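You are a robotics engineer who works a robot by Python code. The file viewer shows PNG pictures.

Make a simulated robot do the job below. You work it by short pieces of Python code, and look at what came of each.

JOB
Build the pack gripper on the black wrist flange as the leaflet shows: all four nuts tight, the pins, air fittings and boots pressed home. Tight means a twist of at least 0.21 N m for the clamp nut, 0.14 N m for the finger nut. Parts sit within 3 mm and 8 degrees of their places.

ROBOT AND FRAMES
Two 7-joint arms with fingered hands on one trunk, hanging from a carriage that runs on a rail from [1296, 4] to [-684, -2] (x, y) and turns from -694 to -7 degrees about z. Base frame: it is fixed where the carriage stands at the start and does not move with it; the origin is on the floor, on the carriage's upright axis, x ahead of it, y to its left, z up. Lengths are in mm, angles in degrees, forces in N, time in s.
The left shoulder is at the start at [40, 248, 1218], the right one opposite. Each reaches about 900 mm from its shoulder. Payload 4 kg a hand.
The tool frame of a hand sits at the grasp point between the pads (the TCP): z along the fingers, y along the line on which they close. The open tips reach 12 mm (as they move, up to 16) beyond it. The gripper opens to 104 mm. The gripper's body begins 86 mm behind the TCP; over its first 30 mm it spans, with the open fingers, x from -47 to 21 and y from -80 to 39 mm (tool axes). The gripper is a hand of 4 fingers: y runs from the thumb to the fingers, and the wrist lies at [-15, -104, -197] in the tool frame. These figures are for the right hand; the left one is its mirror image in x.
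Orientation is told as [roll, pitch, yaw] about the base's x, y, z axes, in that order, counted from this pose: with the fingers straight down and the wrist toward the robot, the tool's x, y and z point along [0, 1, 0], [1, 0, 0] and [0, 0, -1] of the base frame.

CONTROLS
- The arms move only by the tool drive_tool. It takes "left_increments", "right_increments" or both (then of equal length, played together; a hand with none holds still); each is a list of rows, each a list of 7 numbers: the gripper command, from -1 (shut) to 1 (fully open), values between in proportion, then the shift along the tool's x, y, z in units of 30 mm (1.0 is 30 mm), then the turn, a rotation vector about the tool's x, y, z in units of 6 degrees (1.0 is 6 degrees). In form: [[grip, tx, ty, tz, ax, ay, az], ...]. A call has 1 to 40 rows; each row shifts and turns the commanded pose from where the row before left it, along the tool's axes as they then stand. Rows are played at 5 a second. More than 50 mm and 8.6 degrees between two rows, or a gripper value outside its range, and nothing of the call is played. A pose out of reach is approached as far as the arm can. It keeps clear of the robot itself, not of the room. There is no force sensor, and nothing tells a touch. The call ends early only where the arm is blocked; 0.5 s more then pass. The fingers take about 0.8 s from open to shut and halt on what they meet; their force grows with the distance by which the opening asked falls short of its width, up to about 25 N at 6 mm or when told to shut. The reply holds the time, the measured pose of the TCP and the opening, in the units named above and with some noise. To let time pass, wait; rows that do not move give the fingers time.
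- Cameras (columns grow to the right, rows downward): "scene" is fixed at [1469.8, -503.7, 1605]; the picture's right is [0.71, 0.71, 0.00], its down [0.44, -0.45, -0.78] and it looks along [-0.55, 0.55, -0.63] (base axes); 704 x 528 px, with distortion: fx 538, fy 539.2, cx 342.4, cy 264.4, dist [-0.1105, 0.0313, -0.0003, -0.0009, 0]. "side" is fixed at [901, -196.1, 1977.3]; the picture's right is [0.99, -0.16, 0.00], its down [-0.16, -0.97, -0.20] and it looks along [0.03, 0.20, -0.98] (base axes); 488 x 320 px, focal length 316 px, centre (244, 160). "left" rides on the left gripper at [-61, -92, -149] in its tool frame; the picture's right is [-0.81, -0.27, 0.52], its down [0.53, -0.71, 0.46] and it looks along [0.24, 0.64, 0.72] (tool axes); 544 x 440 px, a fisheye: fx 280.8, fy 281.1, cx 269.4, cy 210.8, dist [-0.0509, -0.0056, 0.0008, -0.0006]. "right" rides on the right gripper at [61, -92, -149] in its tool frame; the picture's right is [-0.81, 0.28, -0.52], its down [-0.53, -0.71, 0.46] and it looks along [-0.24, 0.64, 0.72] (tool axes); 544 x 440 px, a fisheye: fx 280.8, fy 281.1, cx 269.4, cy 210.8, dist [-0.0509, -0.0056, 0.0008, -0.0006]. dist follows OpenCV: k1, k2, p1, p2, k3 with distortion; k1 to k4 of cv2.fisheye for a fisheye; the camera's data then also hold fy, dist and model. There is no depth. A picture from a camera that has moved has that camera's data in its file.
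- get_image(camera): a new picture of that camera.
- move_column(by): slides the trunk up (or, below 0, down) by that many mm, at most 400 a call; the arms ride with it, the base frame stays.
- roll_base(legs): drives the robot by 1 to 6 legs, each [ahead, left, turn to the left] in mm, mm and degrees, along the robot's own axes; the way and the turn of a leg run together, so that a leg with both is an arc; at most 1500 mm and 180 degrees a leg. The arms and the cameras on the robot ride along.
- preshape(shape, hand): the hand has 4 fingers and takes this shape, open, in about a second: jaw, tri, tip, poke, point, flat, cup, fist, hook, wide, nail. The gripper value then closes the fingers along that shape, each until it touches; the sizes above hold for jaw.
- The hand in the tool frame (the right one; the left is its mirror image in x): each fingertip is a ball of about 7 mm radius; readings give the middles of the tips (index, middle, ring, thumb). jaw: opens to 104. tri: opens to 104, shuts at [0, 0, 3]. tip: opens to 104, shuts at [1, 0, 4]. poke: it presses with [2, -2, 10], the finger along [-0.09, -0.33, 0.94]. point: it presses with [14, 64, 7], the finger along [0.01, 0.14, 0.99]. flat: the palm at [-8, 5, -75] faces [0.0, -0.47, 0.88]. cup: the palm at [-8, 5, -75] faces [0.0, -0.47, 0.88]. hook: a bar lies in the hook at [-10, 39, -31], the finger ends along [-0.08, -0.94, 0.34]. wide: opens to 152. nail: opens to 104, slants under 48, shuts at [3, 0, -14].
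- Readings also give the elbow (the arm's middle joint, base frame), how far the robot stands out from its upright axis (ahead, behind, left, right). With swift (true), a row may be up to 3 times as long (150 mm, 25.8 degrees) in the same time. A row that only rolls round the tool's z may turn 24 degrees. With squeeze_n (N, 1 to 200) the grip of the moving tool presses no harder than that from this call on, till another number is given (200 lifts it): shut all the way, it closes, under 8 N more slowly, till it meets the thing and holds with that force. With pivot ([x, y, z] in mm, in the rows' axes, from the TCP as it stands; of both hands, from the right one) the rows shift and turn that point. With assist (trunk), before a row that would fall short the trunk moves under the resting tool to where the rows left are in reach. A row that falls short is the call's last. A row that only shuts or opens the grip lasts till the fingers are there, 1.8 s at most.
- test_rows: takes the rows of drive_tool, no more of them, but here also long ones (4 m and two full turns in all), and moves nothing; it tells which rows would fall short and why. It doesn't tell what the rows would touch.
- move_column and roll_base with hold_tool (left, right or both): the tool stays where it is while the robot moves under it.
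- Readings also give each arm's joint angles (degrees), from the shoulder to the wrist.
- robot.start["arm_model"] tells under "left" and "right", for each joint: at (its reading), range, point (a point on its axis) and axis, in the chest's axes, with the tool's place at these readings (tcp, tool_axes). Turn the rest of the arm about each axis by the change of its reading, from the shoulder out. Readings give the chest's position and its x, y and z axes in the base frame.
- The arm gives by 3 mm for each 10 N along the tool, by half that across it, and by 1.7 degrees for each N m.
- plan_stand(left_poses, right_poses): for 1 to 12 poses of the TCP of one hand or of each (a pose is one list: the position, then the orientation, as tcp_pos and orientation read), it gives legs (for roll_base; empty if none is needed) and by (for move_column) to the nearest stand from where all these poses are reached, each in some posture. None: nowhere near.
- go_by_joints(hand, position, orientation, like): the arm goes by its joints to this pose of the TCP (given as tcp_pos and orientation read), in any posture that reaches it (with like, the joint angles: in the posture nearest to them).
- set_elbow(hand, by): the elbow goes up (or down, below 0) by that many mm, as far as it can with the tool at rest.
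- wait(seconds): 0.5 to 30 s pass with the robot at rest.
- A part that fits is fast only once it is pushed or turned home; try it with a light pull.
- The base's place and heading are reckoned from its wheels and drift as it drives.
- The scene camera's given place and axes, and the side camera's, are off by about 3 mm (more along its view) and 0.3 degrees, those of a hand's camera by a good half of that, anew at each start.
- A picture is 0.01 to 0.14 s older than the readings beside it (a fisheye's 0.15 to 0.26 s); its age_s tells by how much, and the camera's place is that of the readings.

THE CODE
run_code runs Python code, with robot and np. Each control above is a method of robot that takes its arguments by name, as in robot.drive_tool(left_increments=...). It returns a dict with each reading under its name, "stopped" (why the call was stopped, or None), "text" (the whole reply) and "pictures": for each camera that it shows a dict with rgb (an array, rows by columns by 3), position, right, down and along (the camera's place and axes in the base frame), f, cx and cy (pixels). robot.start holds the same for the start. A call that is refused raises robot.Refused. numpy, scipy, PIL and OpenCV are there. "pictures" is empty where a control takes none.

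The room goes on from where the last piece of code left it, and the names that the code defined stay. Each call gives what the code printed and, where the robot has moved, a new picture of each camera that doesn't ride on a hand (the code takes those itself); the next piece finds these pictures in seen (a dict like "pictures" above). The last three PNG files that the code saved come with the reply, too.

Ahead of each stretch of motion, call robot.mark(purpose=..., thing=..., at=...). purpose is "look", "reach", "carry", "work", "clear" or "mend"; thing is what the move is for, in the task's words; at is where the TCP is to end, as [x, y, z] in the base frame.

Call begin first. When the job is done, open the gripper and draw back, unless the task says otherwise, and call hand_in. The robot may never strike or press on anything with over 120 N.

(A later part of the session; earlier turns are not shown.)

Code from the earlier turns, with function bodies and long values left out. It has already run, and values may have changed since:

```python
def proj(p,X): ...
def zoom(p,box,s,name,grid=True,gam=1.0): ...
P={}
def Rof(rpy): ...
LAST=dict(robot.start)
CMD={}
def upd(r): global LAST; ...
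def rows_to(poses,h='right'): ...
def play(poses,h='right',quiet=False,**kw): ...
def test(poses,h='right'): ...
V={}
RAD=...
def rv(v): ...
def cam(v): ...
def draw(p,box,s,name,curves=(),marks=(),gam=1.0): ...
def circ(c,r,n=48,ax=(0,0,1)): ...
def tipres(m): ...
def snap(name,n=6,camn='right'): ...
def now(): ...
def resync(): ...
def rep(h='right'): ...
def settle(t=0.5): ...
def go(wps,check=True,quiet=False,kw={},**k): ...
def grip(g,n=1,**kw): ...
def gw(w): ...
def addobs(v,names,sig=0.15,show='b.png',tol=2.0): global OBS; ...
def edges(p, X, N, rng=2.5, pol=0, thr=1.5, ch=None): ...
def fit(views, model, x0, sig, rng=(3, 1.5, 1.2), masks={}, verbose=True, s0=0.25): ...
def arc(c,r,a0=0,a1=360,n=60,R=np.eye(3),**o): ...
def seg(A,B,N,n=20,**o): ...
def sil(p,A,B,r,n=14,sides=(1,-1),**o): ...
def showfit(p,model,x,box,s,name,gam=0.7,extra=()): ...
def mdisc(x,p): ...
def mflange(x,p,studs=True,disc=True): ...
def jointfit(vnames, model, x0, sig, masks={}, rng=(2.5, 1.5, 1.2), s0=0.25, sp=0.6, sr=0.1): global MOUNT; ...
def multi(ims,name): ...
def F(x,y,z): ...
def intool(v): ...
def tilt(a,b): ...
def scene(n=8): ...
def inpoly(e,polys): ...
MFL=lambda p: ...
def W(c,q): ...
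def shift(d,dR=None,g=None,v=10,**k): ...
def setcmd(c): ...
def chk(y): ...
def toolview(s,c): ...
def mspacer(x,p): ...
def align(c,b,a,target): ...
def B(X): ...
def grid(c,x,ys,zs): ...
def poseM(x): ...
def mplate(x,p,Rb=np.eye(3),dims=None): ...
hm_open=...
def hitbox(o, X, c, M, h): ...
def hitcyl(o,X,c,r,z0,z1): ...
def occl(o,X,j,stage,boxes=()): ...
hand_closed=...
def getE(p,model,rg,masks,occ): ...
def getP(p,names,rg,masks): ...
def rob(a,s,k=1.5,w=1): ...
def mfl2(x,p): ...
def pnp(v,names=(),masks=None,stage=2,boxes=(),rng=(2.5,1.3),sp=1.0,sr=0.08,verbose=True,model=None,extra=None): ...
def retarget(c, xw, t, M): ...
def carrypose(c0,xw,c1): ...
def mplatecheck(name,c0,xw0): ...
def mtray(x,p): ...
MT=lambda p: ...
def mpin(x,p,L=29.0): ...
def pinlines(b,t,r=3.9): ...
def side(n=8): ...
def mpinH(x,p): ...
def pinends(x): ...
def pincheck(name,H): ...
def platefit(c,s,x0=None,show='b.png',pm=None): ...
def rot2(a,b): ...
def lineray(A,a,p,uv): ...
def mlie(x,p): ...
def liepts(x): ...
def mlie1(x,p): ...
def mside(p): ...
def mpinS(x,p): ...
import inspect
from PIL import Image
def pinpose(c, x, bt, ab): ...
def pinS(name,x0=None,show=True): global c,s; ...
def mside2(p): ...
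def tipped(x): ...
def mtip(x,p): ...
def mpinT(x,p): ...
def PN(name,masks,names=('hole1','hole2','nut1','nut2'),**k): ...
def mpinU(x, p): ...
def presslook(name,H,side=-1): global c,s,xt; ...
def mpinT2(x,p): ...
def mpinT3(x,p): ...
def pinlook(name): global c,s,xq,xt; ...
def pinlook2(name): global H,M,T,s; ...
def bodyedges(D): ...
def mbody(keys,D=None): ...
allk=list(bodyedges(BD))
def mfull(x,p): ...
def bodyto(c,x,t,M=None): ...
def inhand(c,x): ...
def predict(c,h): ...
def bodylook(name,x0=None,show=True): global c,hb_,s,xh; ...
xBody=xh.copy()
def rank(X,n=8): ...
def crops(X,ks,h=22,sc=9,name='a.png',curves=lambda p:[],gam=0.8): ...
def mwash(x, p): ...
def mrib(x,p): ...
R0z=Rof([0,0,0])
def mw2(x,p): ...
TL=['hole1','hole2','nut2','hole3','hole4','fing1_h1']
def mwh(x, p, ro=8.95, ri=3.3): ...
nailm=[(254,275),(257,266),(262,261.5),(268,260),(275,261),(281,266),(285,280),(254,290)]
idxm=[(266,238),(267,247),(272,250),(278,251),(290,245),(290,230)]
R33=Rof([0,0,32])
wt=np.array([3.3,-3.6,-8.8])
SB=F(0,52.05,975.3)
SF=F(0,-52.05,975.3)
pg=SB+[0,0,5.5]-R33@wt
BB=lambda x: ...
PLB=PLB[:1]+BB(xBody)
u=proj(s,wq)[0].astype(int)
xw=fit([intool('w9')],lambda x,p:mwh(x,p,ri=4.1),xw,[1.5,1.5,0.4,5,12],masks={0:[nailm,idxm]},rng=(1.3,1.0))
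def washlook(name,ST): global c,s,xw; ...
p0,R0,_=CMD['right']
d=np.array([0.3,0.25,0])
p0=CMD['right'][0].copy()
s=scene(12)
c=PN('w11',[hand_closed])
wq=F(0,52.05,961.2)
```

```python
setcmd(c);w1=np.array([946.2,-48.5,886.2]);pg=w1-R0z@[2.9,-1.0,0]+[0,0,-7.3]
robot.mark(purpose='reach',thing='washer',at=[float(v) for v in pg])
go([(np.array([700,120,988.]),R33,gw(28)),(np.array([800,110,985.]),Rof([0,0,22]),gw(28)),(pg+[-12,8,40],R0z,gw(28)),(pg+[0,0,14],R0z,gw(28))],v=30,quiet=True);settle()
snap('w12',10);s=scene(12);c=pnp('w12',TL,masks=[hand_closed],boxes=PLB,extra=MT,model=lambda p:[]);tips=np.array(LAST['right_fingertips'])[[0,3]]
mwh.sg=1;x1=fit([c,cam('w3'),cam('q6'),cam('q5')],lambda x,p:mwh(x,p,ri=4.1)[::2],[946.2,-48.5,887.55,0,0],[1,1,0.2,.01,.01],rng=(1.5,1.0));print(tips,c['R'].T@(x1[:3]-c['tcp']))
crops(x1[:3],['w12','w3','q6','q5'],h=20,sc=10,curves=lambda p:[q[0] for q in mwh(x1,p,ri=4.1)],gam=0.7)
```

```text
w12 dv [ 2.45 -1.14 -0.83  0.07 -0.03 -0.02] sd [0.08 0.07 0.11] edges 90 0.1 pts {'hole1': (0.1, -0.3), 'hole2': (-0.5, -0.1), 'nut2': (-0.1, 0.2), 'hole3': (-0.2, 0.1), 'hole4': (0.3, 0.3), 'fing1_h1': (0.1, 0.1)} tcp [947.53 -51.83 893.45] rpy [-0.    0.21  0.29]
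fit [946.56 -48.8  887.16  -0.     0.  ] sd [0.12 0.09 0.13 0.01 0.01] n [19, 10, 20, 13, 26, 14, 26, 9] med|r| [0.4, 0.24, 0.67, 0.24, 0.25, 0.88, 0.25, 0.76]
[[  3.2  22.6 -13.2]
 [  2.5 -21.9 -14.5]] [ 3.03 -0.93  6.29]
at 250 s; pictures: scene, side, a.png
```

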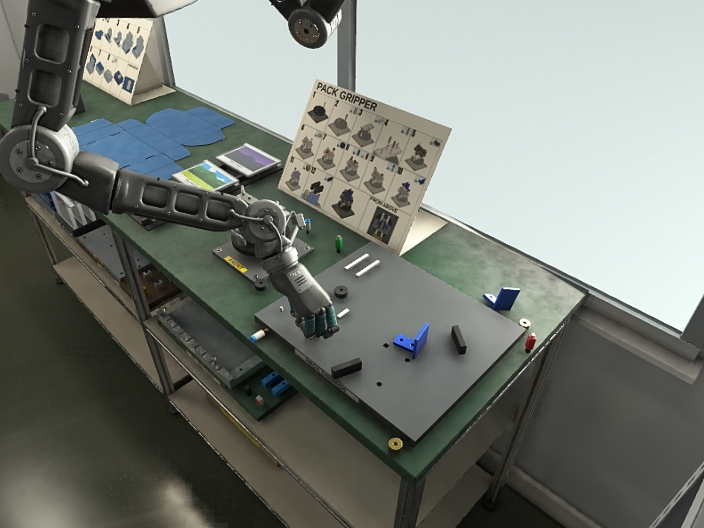

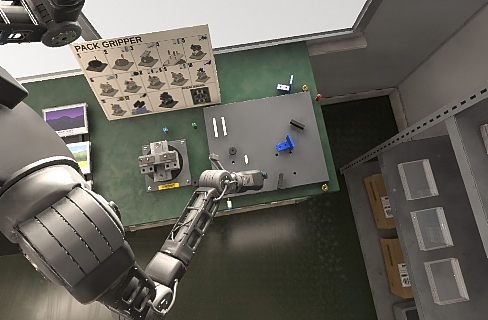

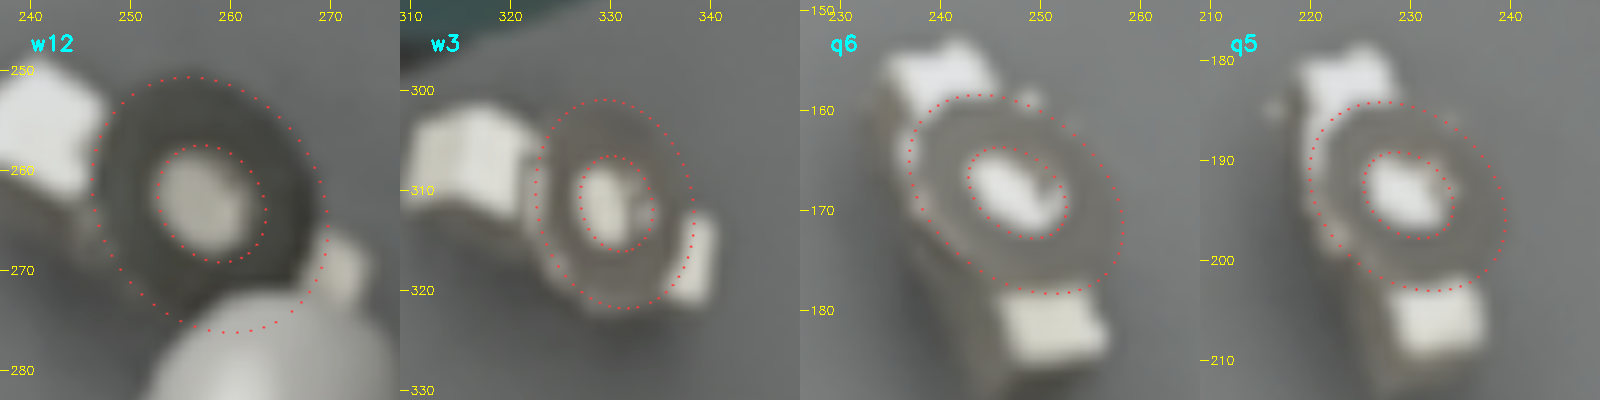

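```python
p0=CMD['right'][0].copy()
play([(p0+[0,0,-h],R0z,gw(28)) for h in(5,10,13,14.4)],quiet=True,squeeze_n=5);settle()
snap('w13',6);c6=pnp('w13',TL,masks=[hand_closed],boxes=PLB,extra=MT,model=lambda p:[]);print(c6['R'].T@(x1[:3]-c6['tcp']),LAST['right_fingertips'])
if abs(c6['tcp'][2]-879.0)<0.6:
    grip(-1,1,squeeze_n=5);settle()
    snap('w14',10);c=pnp('w14',TL,masks=[hand_closed],boxes=PLB,extra=MT,model=lambda p:[]);print(LAST['right_fingertips'],LAST['right_grip_width'])
multi([draw(cc,(235,215,305,305),9,'a.png',[q[0] for q in mwh(x1,cc,ri=4.1)],gam=0.7) for cc in(c6,c)],'a.png')
```

```text
w13 dv [ 2.08  0.53 -0.02  0.07 -0.08 -0.01] sd [0.08 0.07 0.11] edges 70 0.11 pts {'hole1': (1.0, -0.4), 'hole2': (-0.5, 0.0), 'nut2': (-0.1, 0.1), 'hole3': (-0.2, 0.1), 'hole4': (0.5, 0.4), 'fing1_h1': (0.1, -0.1)} tcp [947.1  -51.65 879.3 ] rpy [-0.04  0.23  0.3 ]
[ 2.86 -0.56 -7.86] [[3.2, 22.6, -13.2], [-9.3, -3.8, -47.1], [-25.1, -6.6, -55.7], [2.5, -21.9, -14.5]]
w14 dv [ 1.99  0.5   0.02  0.08 -0.08 -0.02] sd [0.08 0.07 0.11] edges 67 0.09 pts {'hole1': (0.2, -0.2), 'hole2': (-0.6, 0.0), 'nut2': (-0.1, 0.1), 'hole3': (-0.2, 0.1), 'hole4': (0.5, 0.4), 'fing1_h1': (0.1, -0.1)} tcp [947.18 -51.64 879.75] rpy [-0.02  0.21  0.3 ]
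[[3.2, 11.1, -12.8], [-7.7, -2.9, -56.1], [-25.1, -5.8, -63.6], [2.4, -15.5, -14.0]] 9.2
at 254 s; pictures: scene, side, a.png
```

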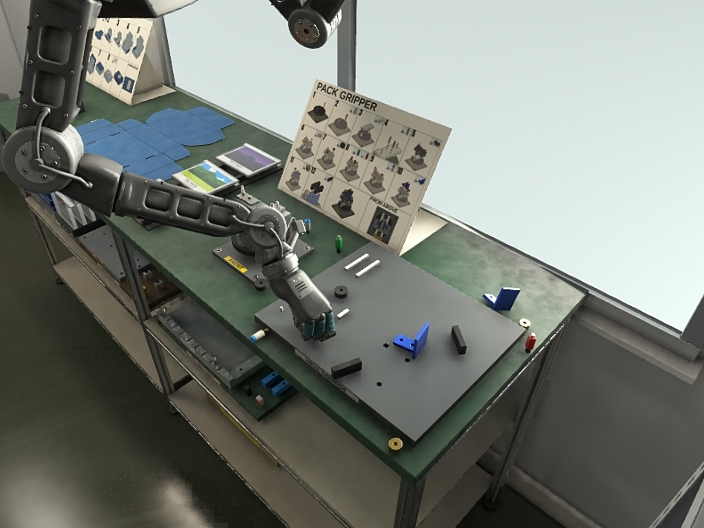

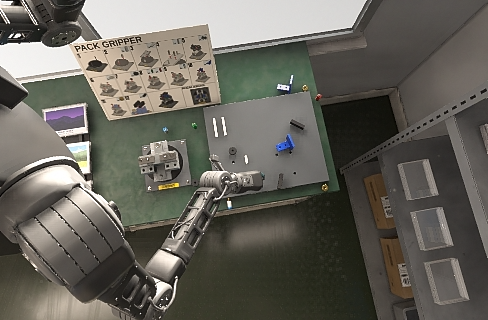

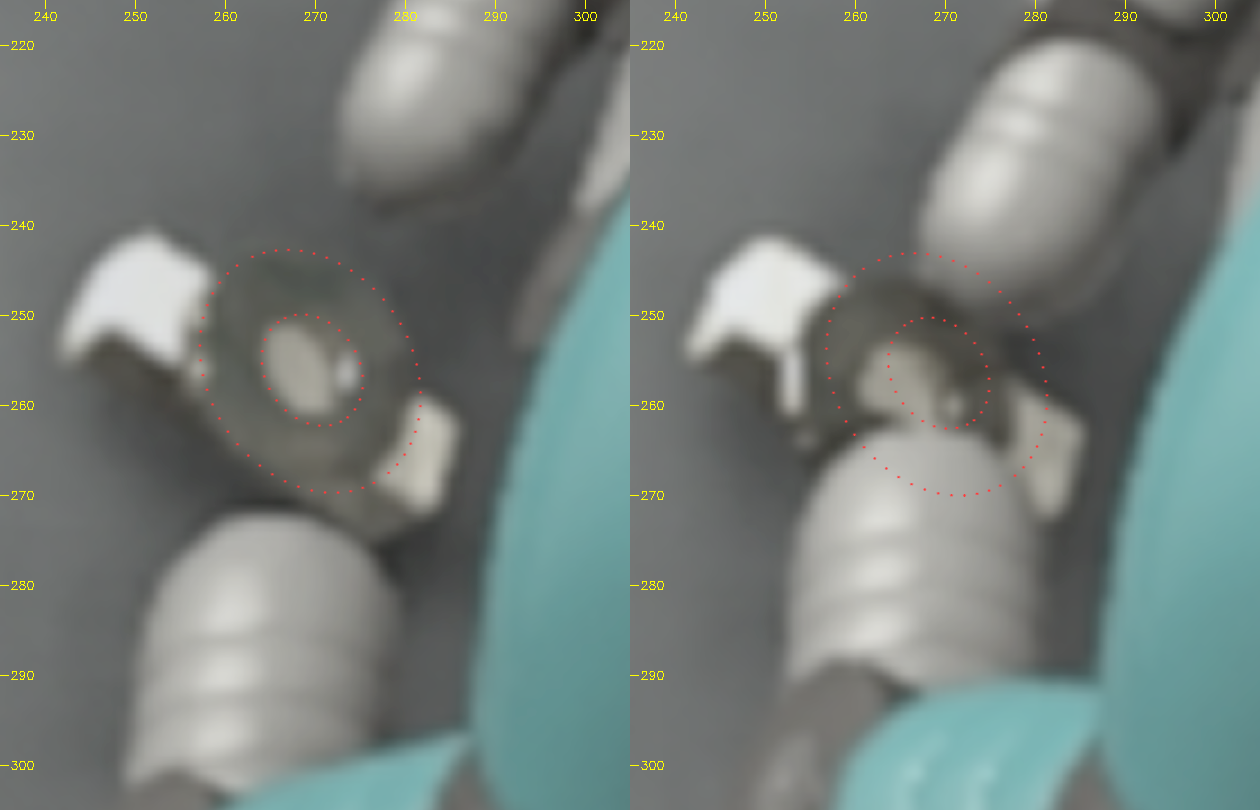

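```python
robot.mark(purpose='carry',thing='washer',at=[float(v) for v in F(0,-55,953)])
p0=CMD['right'][0].copy()
play([(p0+[0,0,h],R0z,-1) for h in(3,9,16)],quiet=True);settle()
snap('w15',10);c=pnp('w15',TL,masks=[hand_closed],boxes=PLB,extra=MT,model=lambda p:[]);print(LAST['right_fingertips'],LAST['right_grip_width'])
nailm=[(251,275),(255,267),(260,263),(266,261.5),(273,263),(279,268),(283,280),(251,290)];idxm=[(265,238),(266,247),(272,250.5),(278,252),(290,246),(290,230)]
mwh.sg=-1;xw=fit([intool('w15')],lambda x,p:mwh(x,p,ri=4.1),[4,-4,-7.6,0,5],[1.5,1.5,0.4,5,12],masks={0:[nailm,idxm]},rng=(2,1.3,1.0))
showfit(intool('w15'),lambda x,p:mwh(x,p,ri=4.1),xw,(240,230,295,285),15,'a.png',0.7);
```

```text
w15 dv [ 1.57 -1.48 -0.69  0.08 -0.01 -0.04] sd [0.08 0.07 0.11] edges 92 0.1 pts {'hole1': (0.1, -0.4), 'hole2': (-0.5, -0.0), 'nut2': (-0.1, 0.1), 'hole3': (-0.2, 0.1), 'hole4': (0.4, 0.3), 'fing1_h1': (0.2, 0.1)} tcp [947.46 -52.28 894.26] rpy [-0.02  0.21  0.3 ]
[[3.2, 11.1, -12.8], [-8.7, -2.7, -57.3], [-25.0, -4.8, -63.7], [2.4, -15.5, -14.0]] 9.5
fit [ 4.39 -3.62 -7.65  2.67  1.61] sd [0.18 0.3  0.39 2.38 1.64] n [15, 10, 8, 12] med|r| [0.08, 0.3, 0.23, 0.21]
at 255 s; pictures: scene, side, a.png
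```

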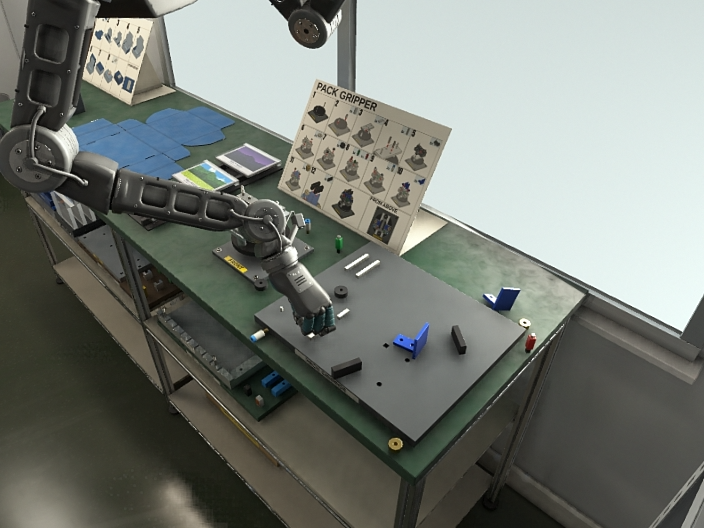

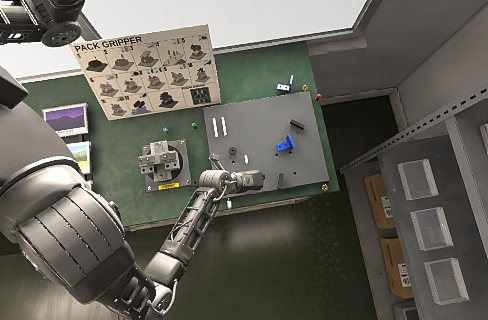

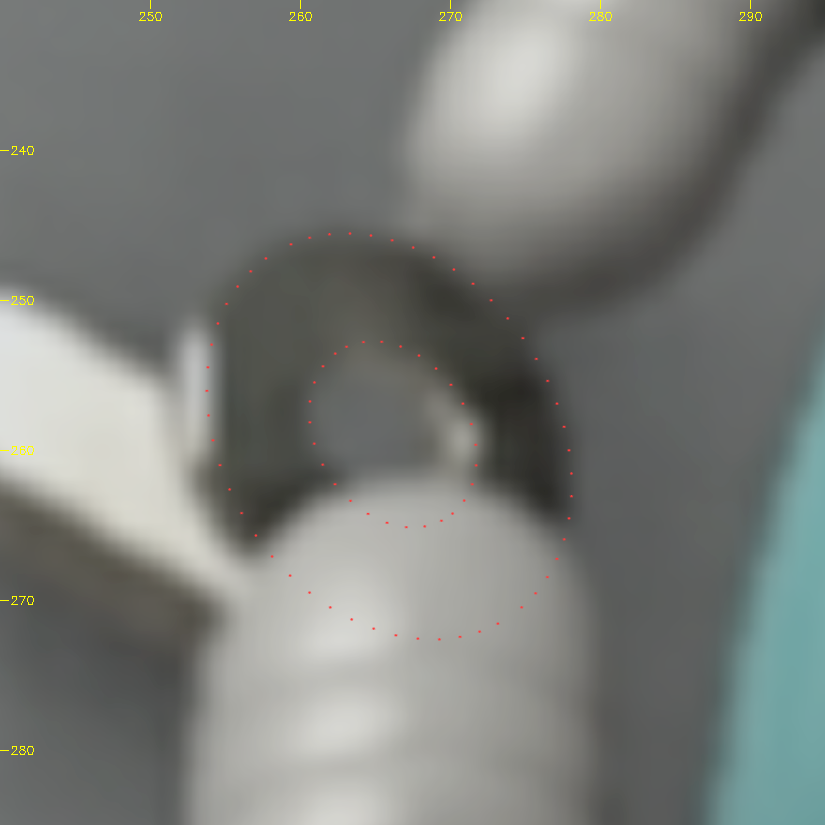

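```python
setcmd(c);wt=xw[:3].copy();pg=SF+[0,0,5.5]-R0z@wt
go([(np.array([900,-45,945.]),R0z,-1),(np.array([790,-22,984.]),R0z,-1),(pg+[25,-3,7],R0z,-1),(pg,R0z,-1)],v=28,quiet=True);settle()
washlook('w16',SF);showfit(c,mbody(allk),xBody,(100,130,400,430),3.5,'b.png',0.8);
```

```text
w16 dv [ 0.82 -1.08 -0.54  0.    0.04 -0.07] sd [0.11 0.17 0.22] edges 119 0.16 pts {'hole2': (-0.1, 0.1), 'nut2': (0.1, 0.1)} tcp [665.47   0.86 973.72] rpy [-0.06 -0.01 -0.25]
washer-stud [1.19 1.68 6.06] [[3.2, 11.1, -12.8], [-8.7, -2.7, -57.3], [-25.0, -4.8, -63.7], [1.3, -14.7, -13.5]] give [1.18 1.66 0.56]
fit [ 4.05 -3.28 -7.67  1.89  4.29] sd [0.21 0.33 0.39 2.38 1.76] n [11, 11, 6, 6] med|r| [0.15, 0.25, 0.15, 0.39]
at 259 s; pictures: scene, side, a.png, b.png
```

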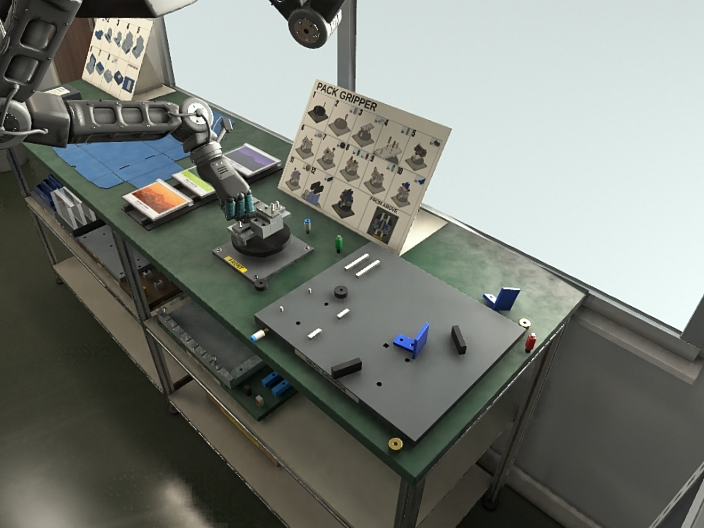

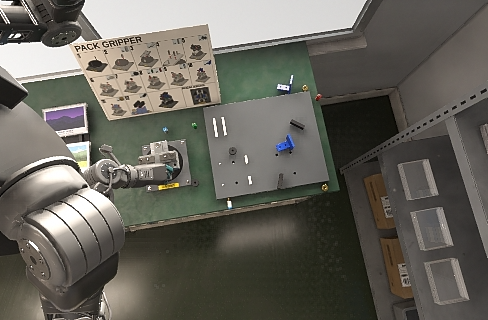

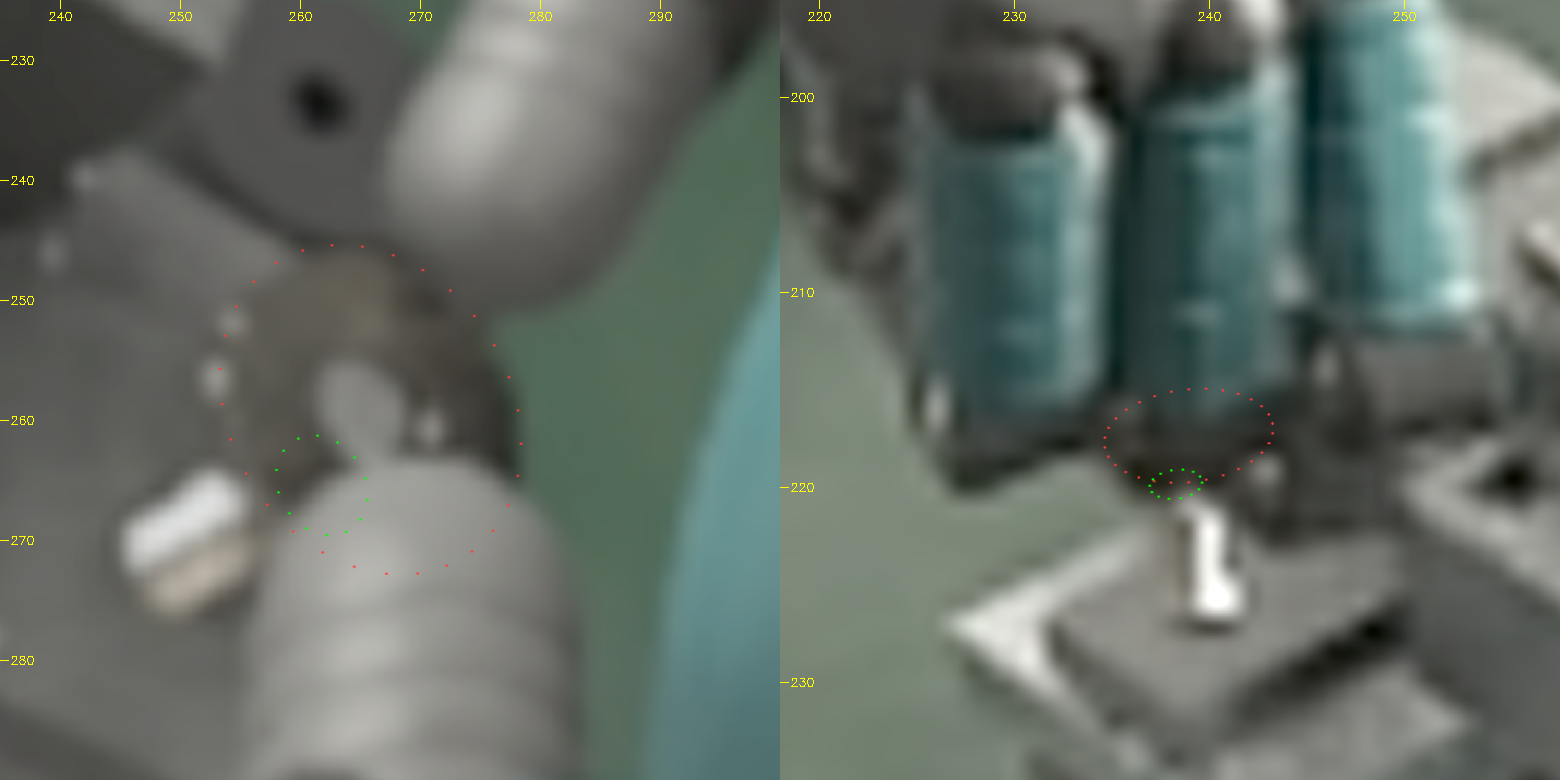

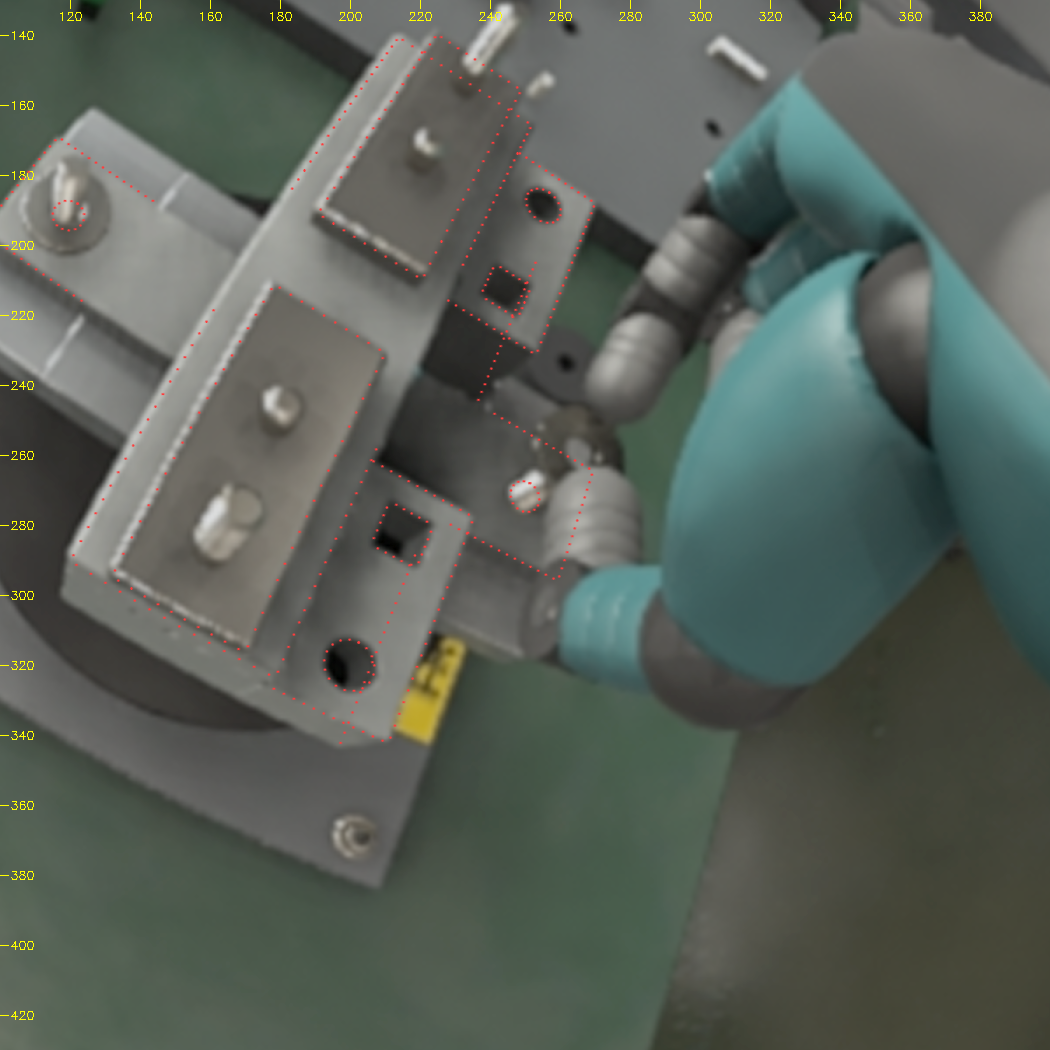

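```python
wt=xw[:3].copy();p0,R0,_=CMD['right'];d=np.array([-1.2,-1.15,0])
play([(p0+d+[0,0,-1],R0,-1),(p0+d+[0,0,-3.5],R0,-1),(p0+d+[0,0,-6],R0,-1),(p0+d+[0,0,-8.5],R0,-1)],quiet=True);settle();washlook('w17',SF)
```

```text
w17 dv [ 0.51  0.04 -0.08 -0.01  0.   -0.09] sd [0.1  0.15 0.22] edges 117 0.13 pts {'hole2': (0.1, 0.0), 'nut2': (0.0, 0.1)} tcp [663.62  -0.45 965.56] rpy [-0.    0.03 -0.29]
washer-stud [-0.31  0.02 -2.07] [[3.2, 11.1, -12.8], [-8.7, -2.7, -57.3], [-25.0, -4.8, -63.7], [1.3, -14.7, -13.5]] give [0.53 1.49 0.91]
fit [ 4.14 -3.72 -7.66  0.92  3.79] sd [0.2  0.31 0.39 2.42 1.61] n [13, 3, 8, 6] med|r| [0.1, 0.38, 0.07, 0.19]
at 260 s; pictures: scene, side, a.png
```

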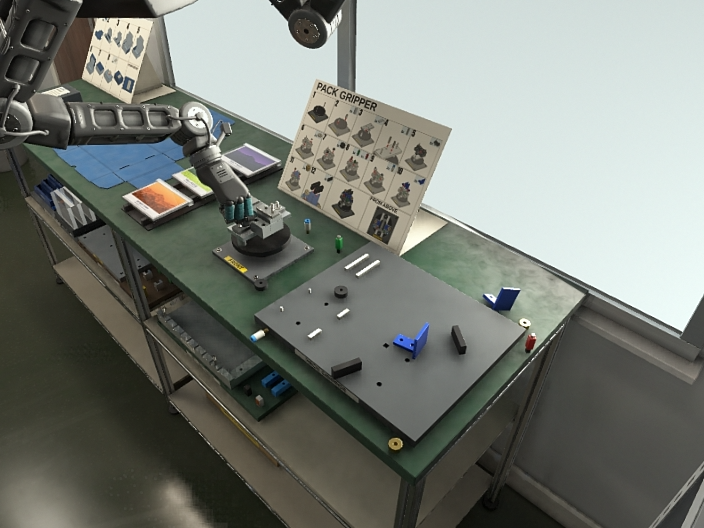

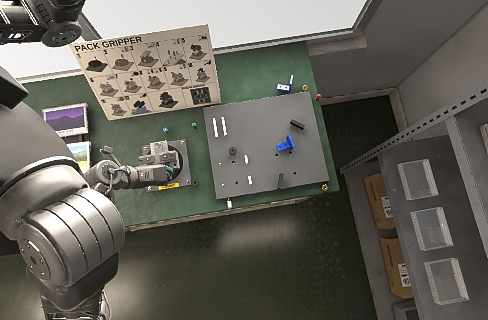

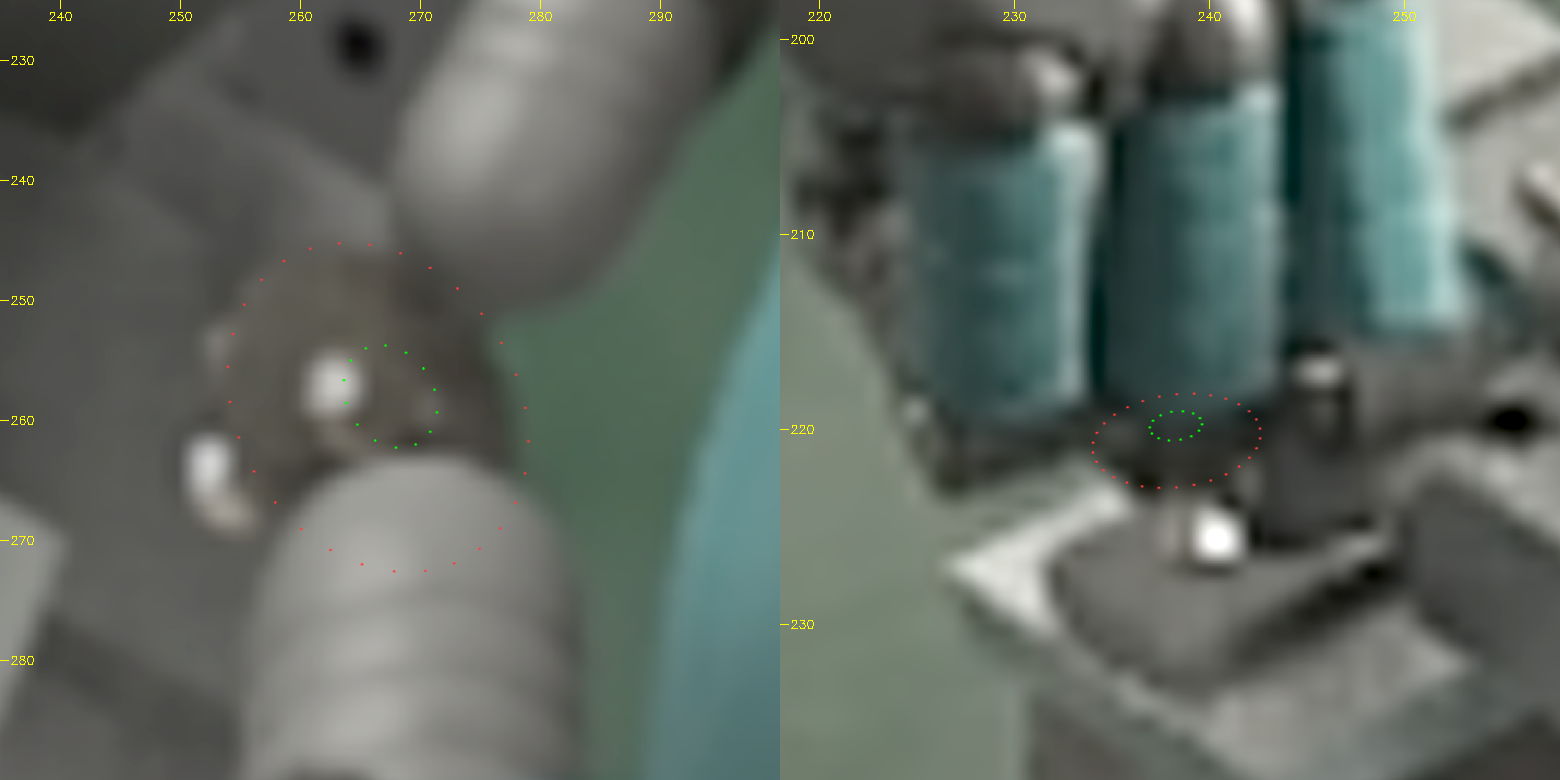

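```python
p0,R0,_=CMD['right'];d=np.array([0.4,0,0])
play([(p0+d+[0,0,-h],R0,-1) for h in(3,7,10,12)],quiet=True)
p0=CMD['right'][0].copy()
robot.mark(purpose='clear',thing='washer',at=[float(p0[0]),float(p0[1]),980.])
play([(p0,R0,gw(17)),(p0,R0,gw(22)),(p0,R0,gw(22)),(p0+[0,0,6],R0,gw(22)),(p0+[0,0,15],R0,gw(22)),(p0+[0,0,26],R0,gw(23))],quiet=True);settle()
snap('w18',8);s=scene(12);c=PN('w18',[hand_closed]);print(LAST['right_fingertips'])
wq=F(0,-52.05,961.2)
crops(wq,['w18',s],h=25,sc=15,curves=lambda p:[circ(wq,9,24),(circ(SF,2.8,14),(0,255,0))],gam=0.7)
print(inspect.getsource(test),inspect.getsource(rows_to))
for ST in(SB,SF):
  for sg in(1,-1):
    ps=[(ST+[0,0,15],R0z,0)]+[(ST+[0,0,15],Rof([0,0,sg*a]),0) for a in range(10,330,10)]
    print(sg,robot.test_rows(right_increments=rows_to(ps))['text'][:400])
```

```text
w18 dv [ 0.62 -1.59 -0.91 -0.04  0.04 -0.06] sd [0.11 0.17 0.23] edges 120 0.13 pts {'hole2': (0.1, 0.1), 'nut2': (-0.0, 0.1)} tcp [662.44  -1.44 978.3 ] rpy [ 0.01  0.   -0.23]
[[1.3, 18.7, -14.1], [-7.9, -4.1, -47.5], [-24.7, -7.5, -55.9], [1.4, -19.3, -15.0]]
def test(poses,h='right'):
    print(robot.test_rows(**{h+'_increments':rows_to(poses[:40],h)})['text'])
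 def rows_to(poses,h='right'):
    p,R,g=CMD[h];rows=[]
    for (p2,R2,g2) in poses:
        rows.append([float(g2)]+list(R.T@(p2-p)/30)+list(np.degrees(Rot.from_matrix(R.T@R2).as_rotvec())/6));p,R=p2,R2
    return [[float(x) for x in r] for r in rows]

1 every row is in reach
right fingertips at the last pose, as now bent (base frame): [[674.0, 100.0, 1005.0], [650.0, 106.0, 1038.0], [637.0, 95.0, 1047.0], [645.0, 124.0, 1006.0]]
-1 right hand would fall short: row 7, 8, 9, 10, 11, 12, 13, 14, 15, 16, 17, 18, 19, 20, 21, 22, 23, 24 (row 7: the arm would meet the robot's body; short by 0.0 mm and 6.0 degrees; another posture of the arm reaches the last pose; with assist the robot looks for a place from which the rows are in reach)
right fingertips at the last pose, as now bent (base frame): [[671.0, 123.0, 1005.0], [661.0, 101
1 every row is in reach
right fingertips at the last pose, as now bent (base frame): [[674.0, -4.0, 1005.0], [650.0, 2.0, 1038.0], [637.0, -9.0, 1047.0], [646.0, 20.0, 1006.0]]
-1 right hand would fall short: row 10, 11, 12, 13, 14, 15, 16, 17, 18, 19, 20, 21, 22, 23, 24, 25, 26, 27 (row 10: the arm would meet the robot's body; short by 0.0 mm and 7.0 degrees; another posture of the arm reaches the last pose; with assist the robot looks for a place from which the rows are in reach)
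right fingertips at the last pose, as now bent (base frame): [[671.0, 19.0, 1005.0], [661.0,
at 264 s; pictures: scene, side, a.png
```

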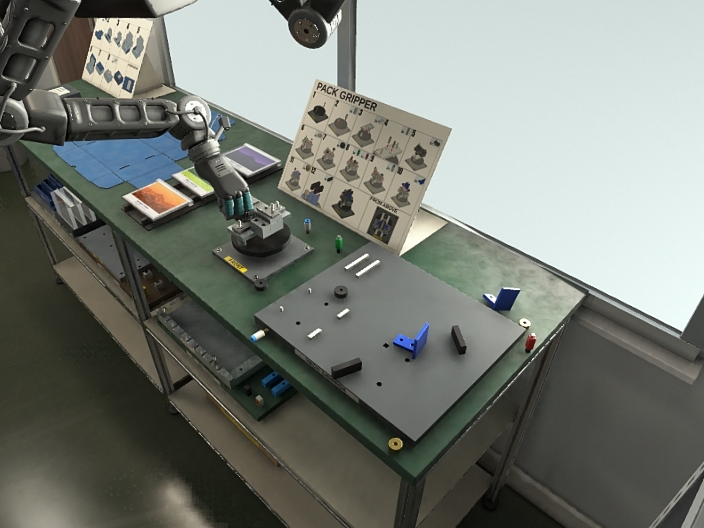

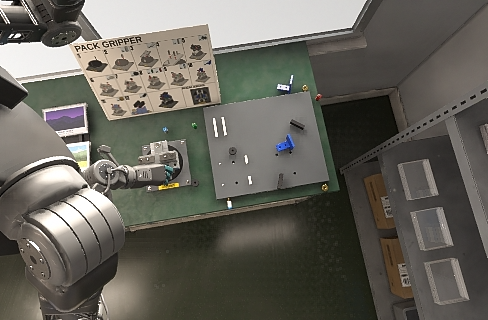

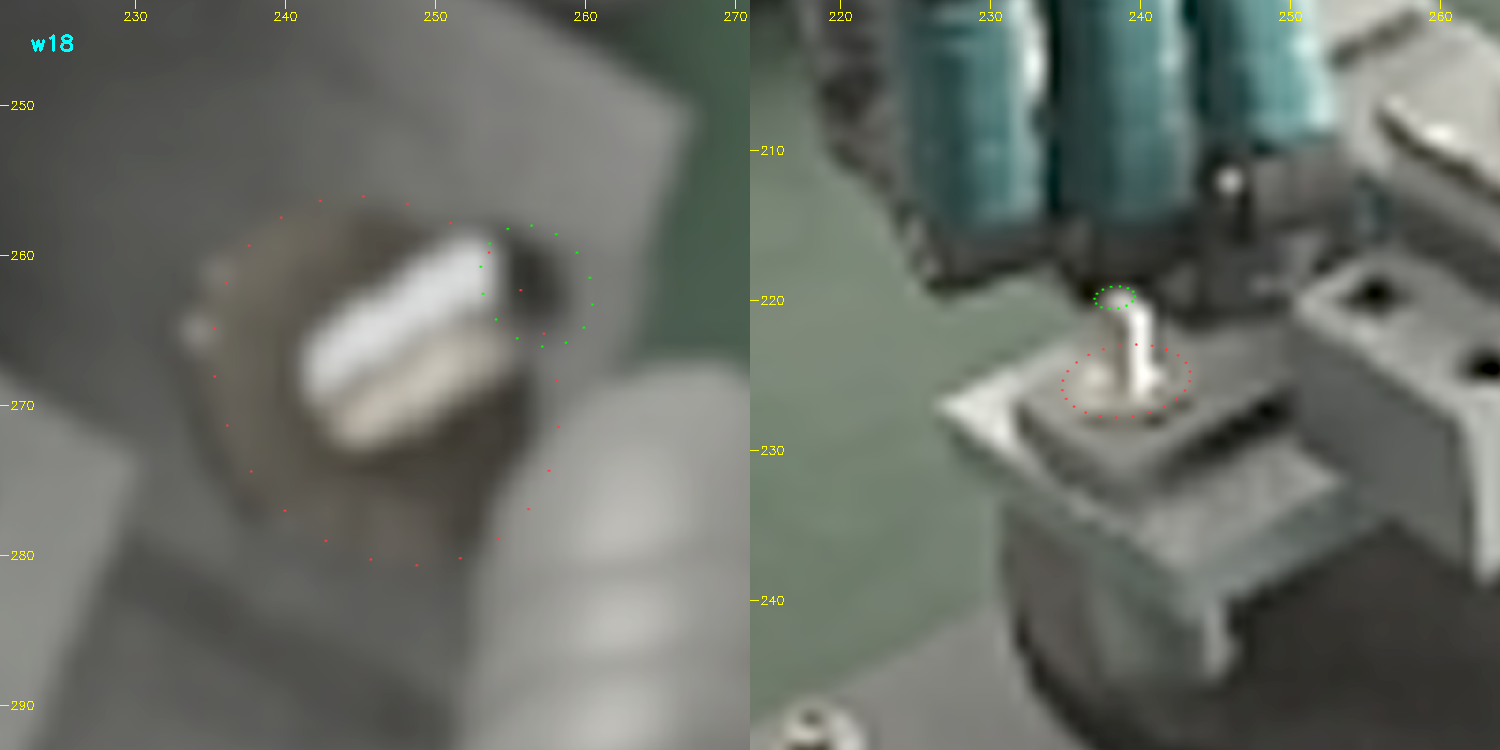

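```python
setcmd(c);R65=Rof([0,0,65]);N1=P['nut1'].copy();print(N1,P['nut2'],RAD.get('nut1'))
robot.mark(purpose='reach',thing='clamp nut',at=[float(N1[0]),float(N1[1]),875.])
go([(np.array([690,-14,990.]),Rof([0,0,12]),gw(26)),(np.array([748,-28,975.]),Rof([0,0,42]),gw(34)),(np.array([N1[0],N1[1],910.]),R65,gw(50))],v=20,quiet=True)
upd(robot.preshape(shape='tri',hand='right'));CMD['right'][2]=1.0
settle();snap('n1',10);s=scene(12);c=PN('n1',[hm_open]);rep()
Image.fromarray(V['n1']['rgb']).resize((1088,880),Image.LANCZOS).save('a.png')
crops(N1,['n1',s],h=30,sc=13,name='b.png',curves=lambda p:[circ(N1,13,36),circ(N1,3,14),(circ(N1-[0,0,16.2],13,36),(0,255,0))],gam=0.55)
```

```text
[755.12 -23.42 876.55] [903.17  65.29 894.24] 2.6
n1 dv [-0.41 -0.14  0.12 -0.03  0.1   0.09] sd [0.09 0.09 0.16] edges 162 0.27 pts {'hole1': (-0.1, -0.1), 'nut1': (0.1, -0.1)} tcp [755.17 -21.97 911.  ] rpy [-0.    0.01 64.82]
t 268.2 tcp [755.58 -21.83 910.88] rpy [-0.08 -0.06 64.74] err [0.46 1.59 0.88] [ 0.01 -0.1  -0.26] w 102.7 q [-25.2, 48.7, -48.4, 110.2, -29.4, -30.5, 60.3] Lelb [515.8, 364.0, 1284.4] chest z 1540.3
  tips [[8.1, 55.9, 4.2], [-9.9, 58.5, 4.0], [-24.7, -7.5, -55.9], [0.4, -60.3, 2.3]]
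at 268 s; pictures: scene, side, a.png, b.png
```

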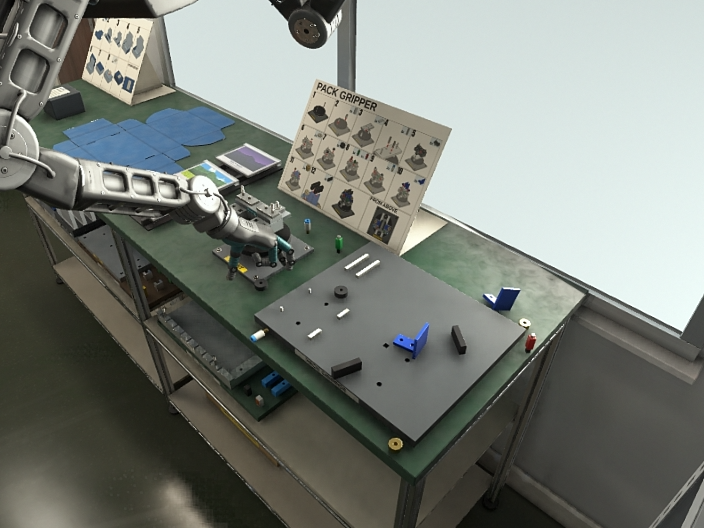

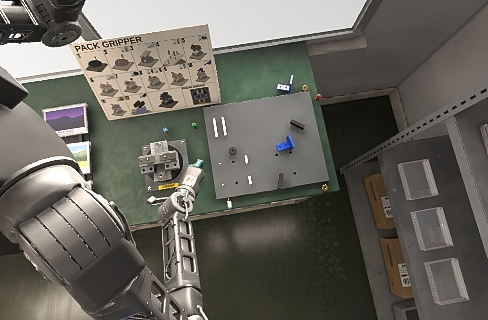

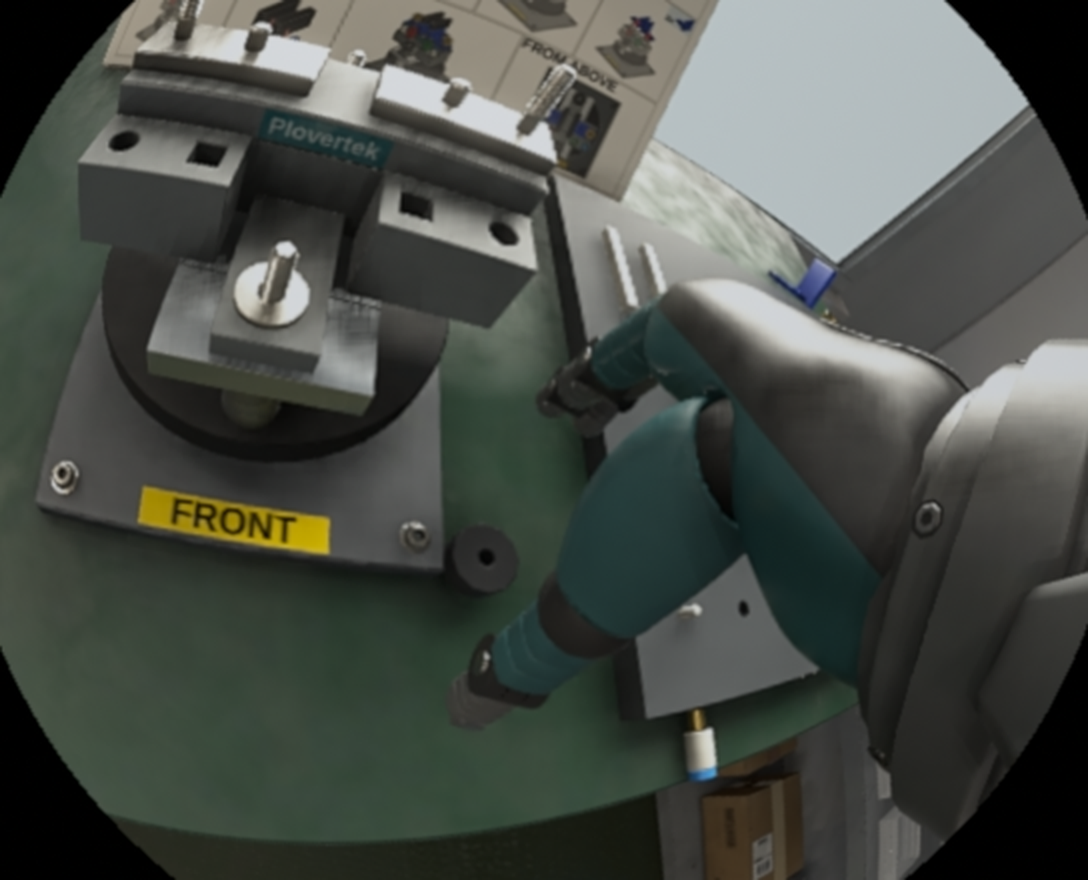

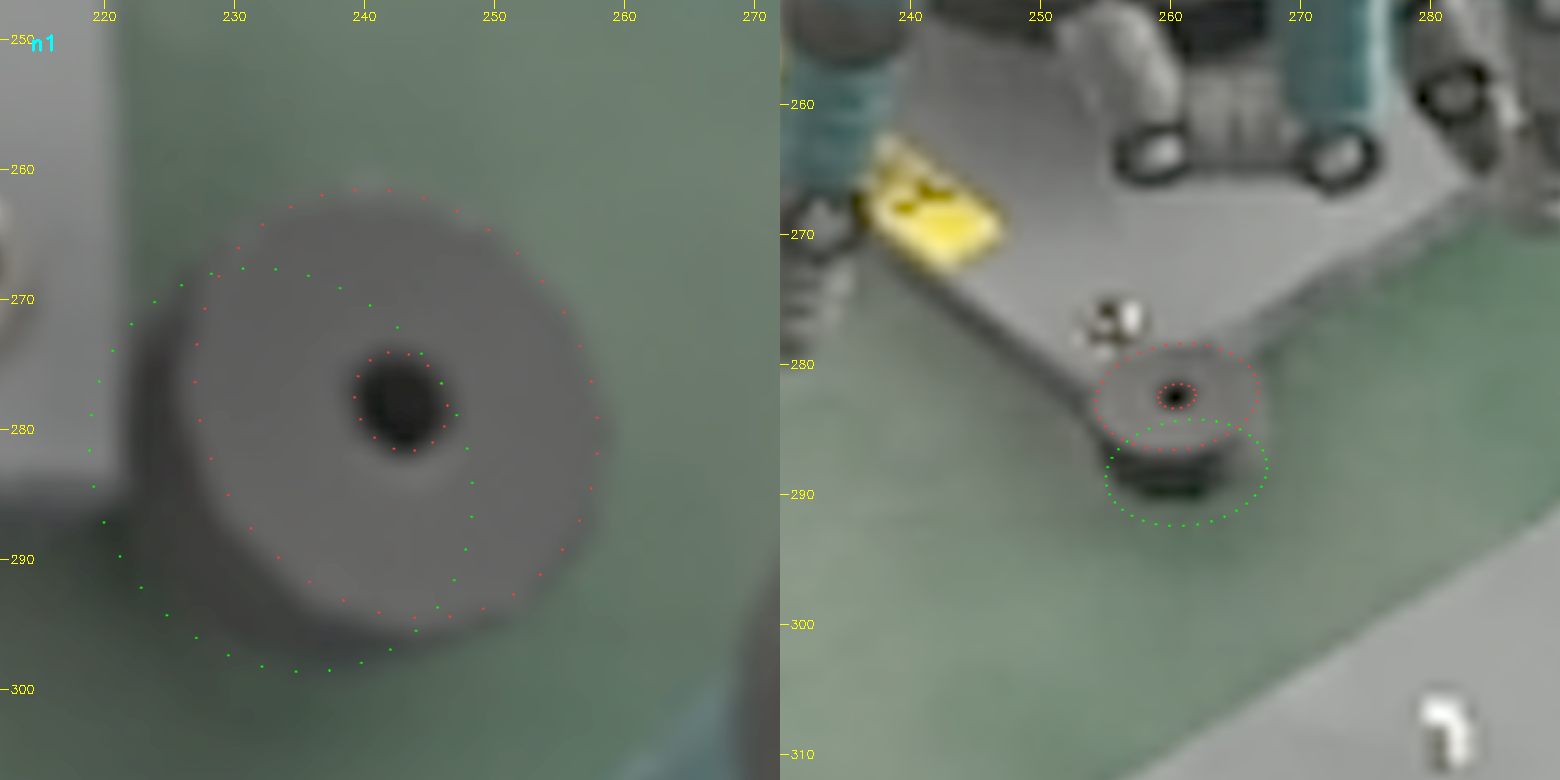

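```python
N2=P['nut2']
r=rank(N2,40);print([(a[0],a[1],a[3].tolist()) for a in r])
lo=sorted(r,key=lambda a:a[3][1]+a[0]/15)[:4]
crops(N2-[0,0,6],[a[1] for a in lo]+['w5','w6','w3',scene(20)],h=25,sc=8,name='a.png',curves=lambda p:[circ(N2,13.2,24),(circ(N2-[0,0,10],13.2,24),(0,255,0))],gam=0.5)
crops(N1-[0,0,6],['r8','r9','r10','r12'],h=25,sc=8,name='b.png',curves=lambda p:[circ(N1,13.2,24),(circ(N1-[0,0,10],13.2,24),(0,255,0))],gam=0.5)
zoom(V['n1'],(60,0,330,190),5,'c.png',gam=0.8);
```

```text
[(145, 'w6', [-175.0, 59.0]), (145, 'w7', [-175.0, 59.0]), (151, 'w5', [-174.0, 60.0]), (152, 'w13', [-130.0, 61.0]), (152, 'w14', [-130.0, 61.0]), (154, 'w2', [156.0, 70.0]), (155, 'r2', [-88.0, 81.0]), (155, 'r3', [-85.0, 81.0]), (162, 'r4', [-86.0, 81.0]), (162, 'r6', [-140.0, 51.0]), (162, 'b2', [9.0, 79.0]), (165, 'w12', [-130.0, 63.0]), (165, 'w15', [-130.0, 63.0]), (167, 'w3', [156.0, 71.0]), (169, 'w8', [-175.0, 64.0]), (173, 'r7', [-140.0, 54.0]), (176, 'r1', [-94.0, 81.0]), (181, 'w4', [-174.0, 66.0]), (183, 'r5', [-141.0, 54.0]), (187, 'b3', [9.0, 80.0]), (196, 'w1', [156.0, 75.0]), (236, 'b1', [12.0, 82.0]), (249, 'R4', [4.0, 67.0]), (259, 'q6', [-111.0, 32.0]), (259, 'q7', [-111.0, 32.0]), (277, 'q5', [-111.0, 38.0]), (332, 'g3', [-139.0, 24.0]), (392, 'p8', [171.0, 31.0]), (394, 'b8', [-161.0, 36.0]), (396, 'r8', [-163.0, 5.0]), (396, 'r8b', [-163.0, 5.0]), (397, 'w17', [-179.0, 33.0]), (400, 'r11', [-163.0, 1.0]), (400, 'b7', [-161.0, 37.0]), (400, 'w16', [-179.0, 35.0]), (401, 'r9', [-163.0, 3.0]), (401, 'r10', [-163.0, 3.0]), (404, 'r12', [-163.0, 4.0]), (405, 'b6', [-161.0, 38.0]), (405, 'w18', [-179.0, 35.0])]
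at 268 s; pictures: a.png, b.png, c.png
```

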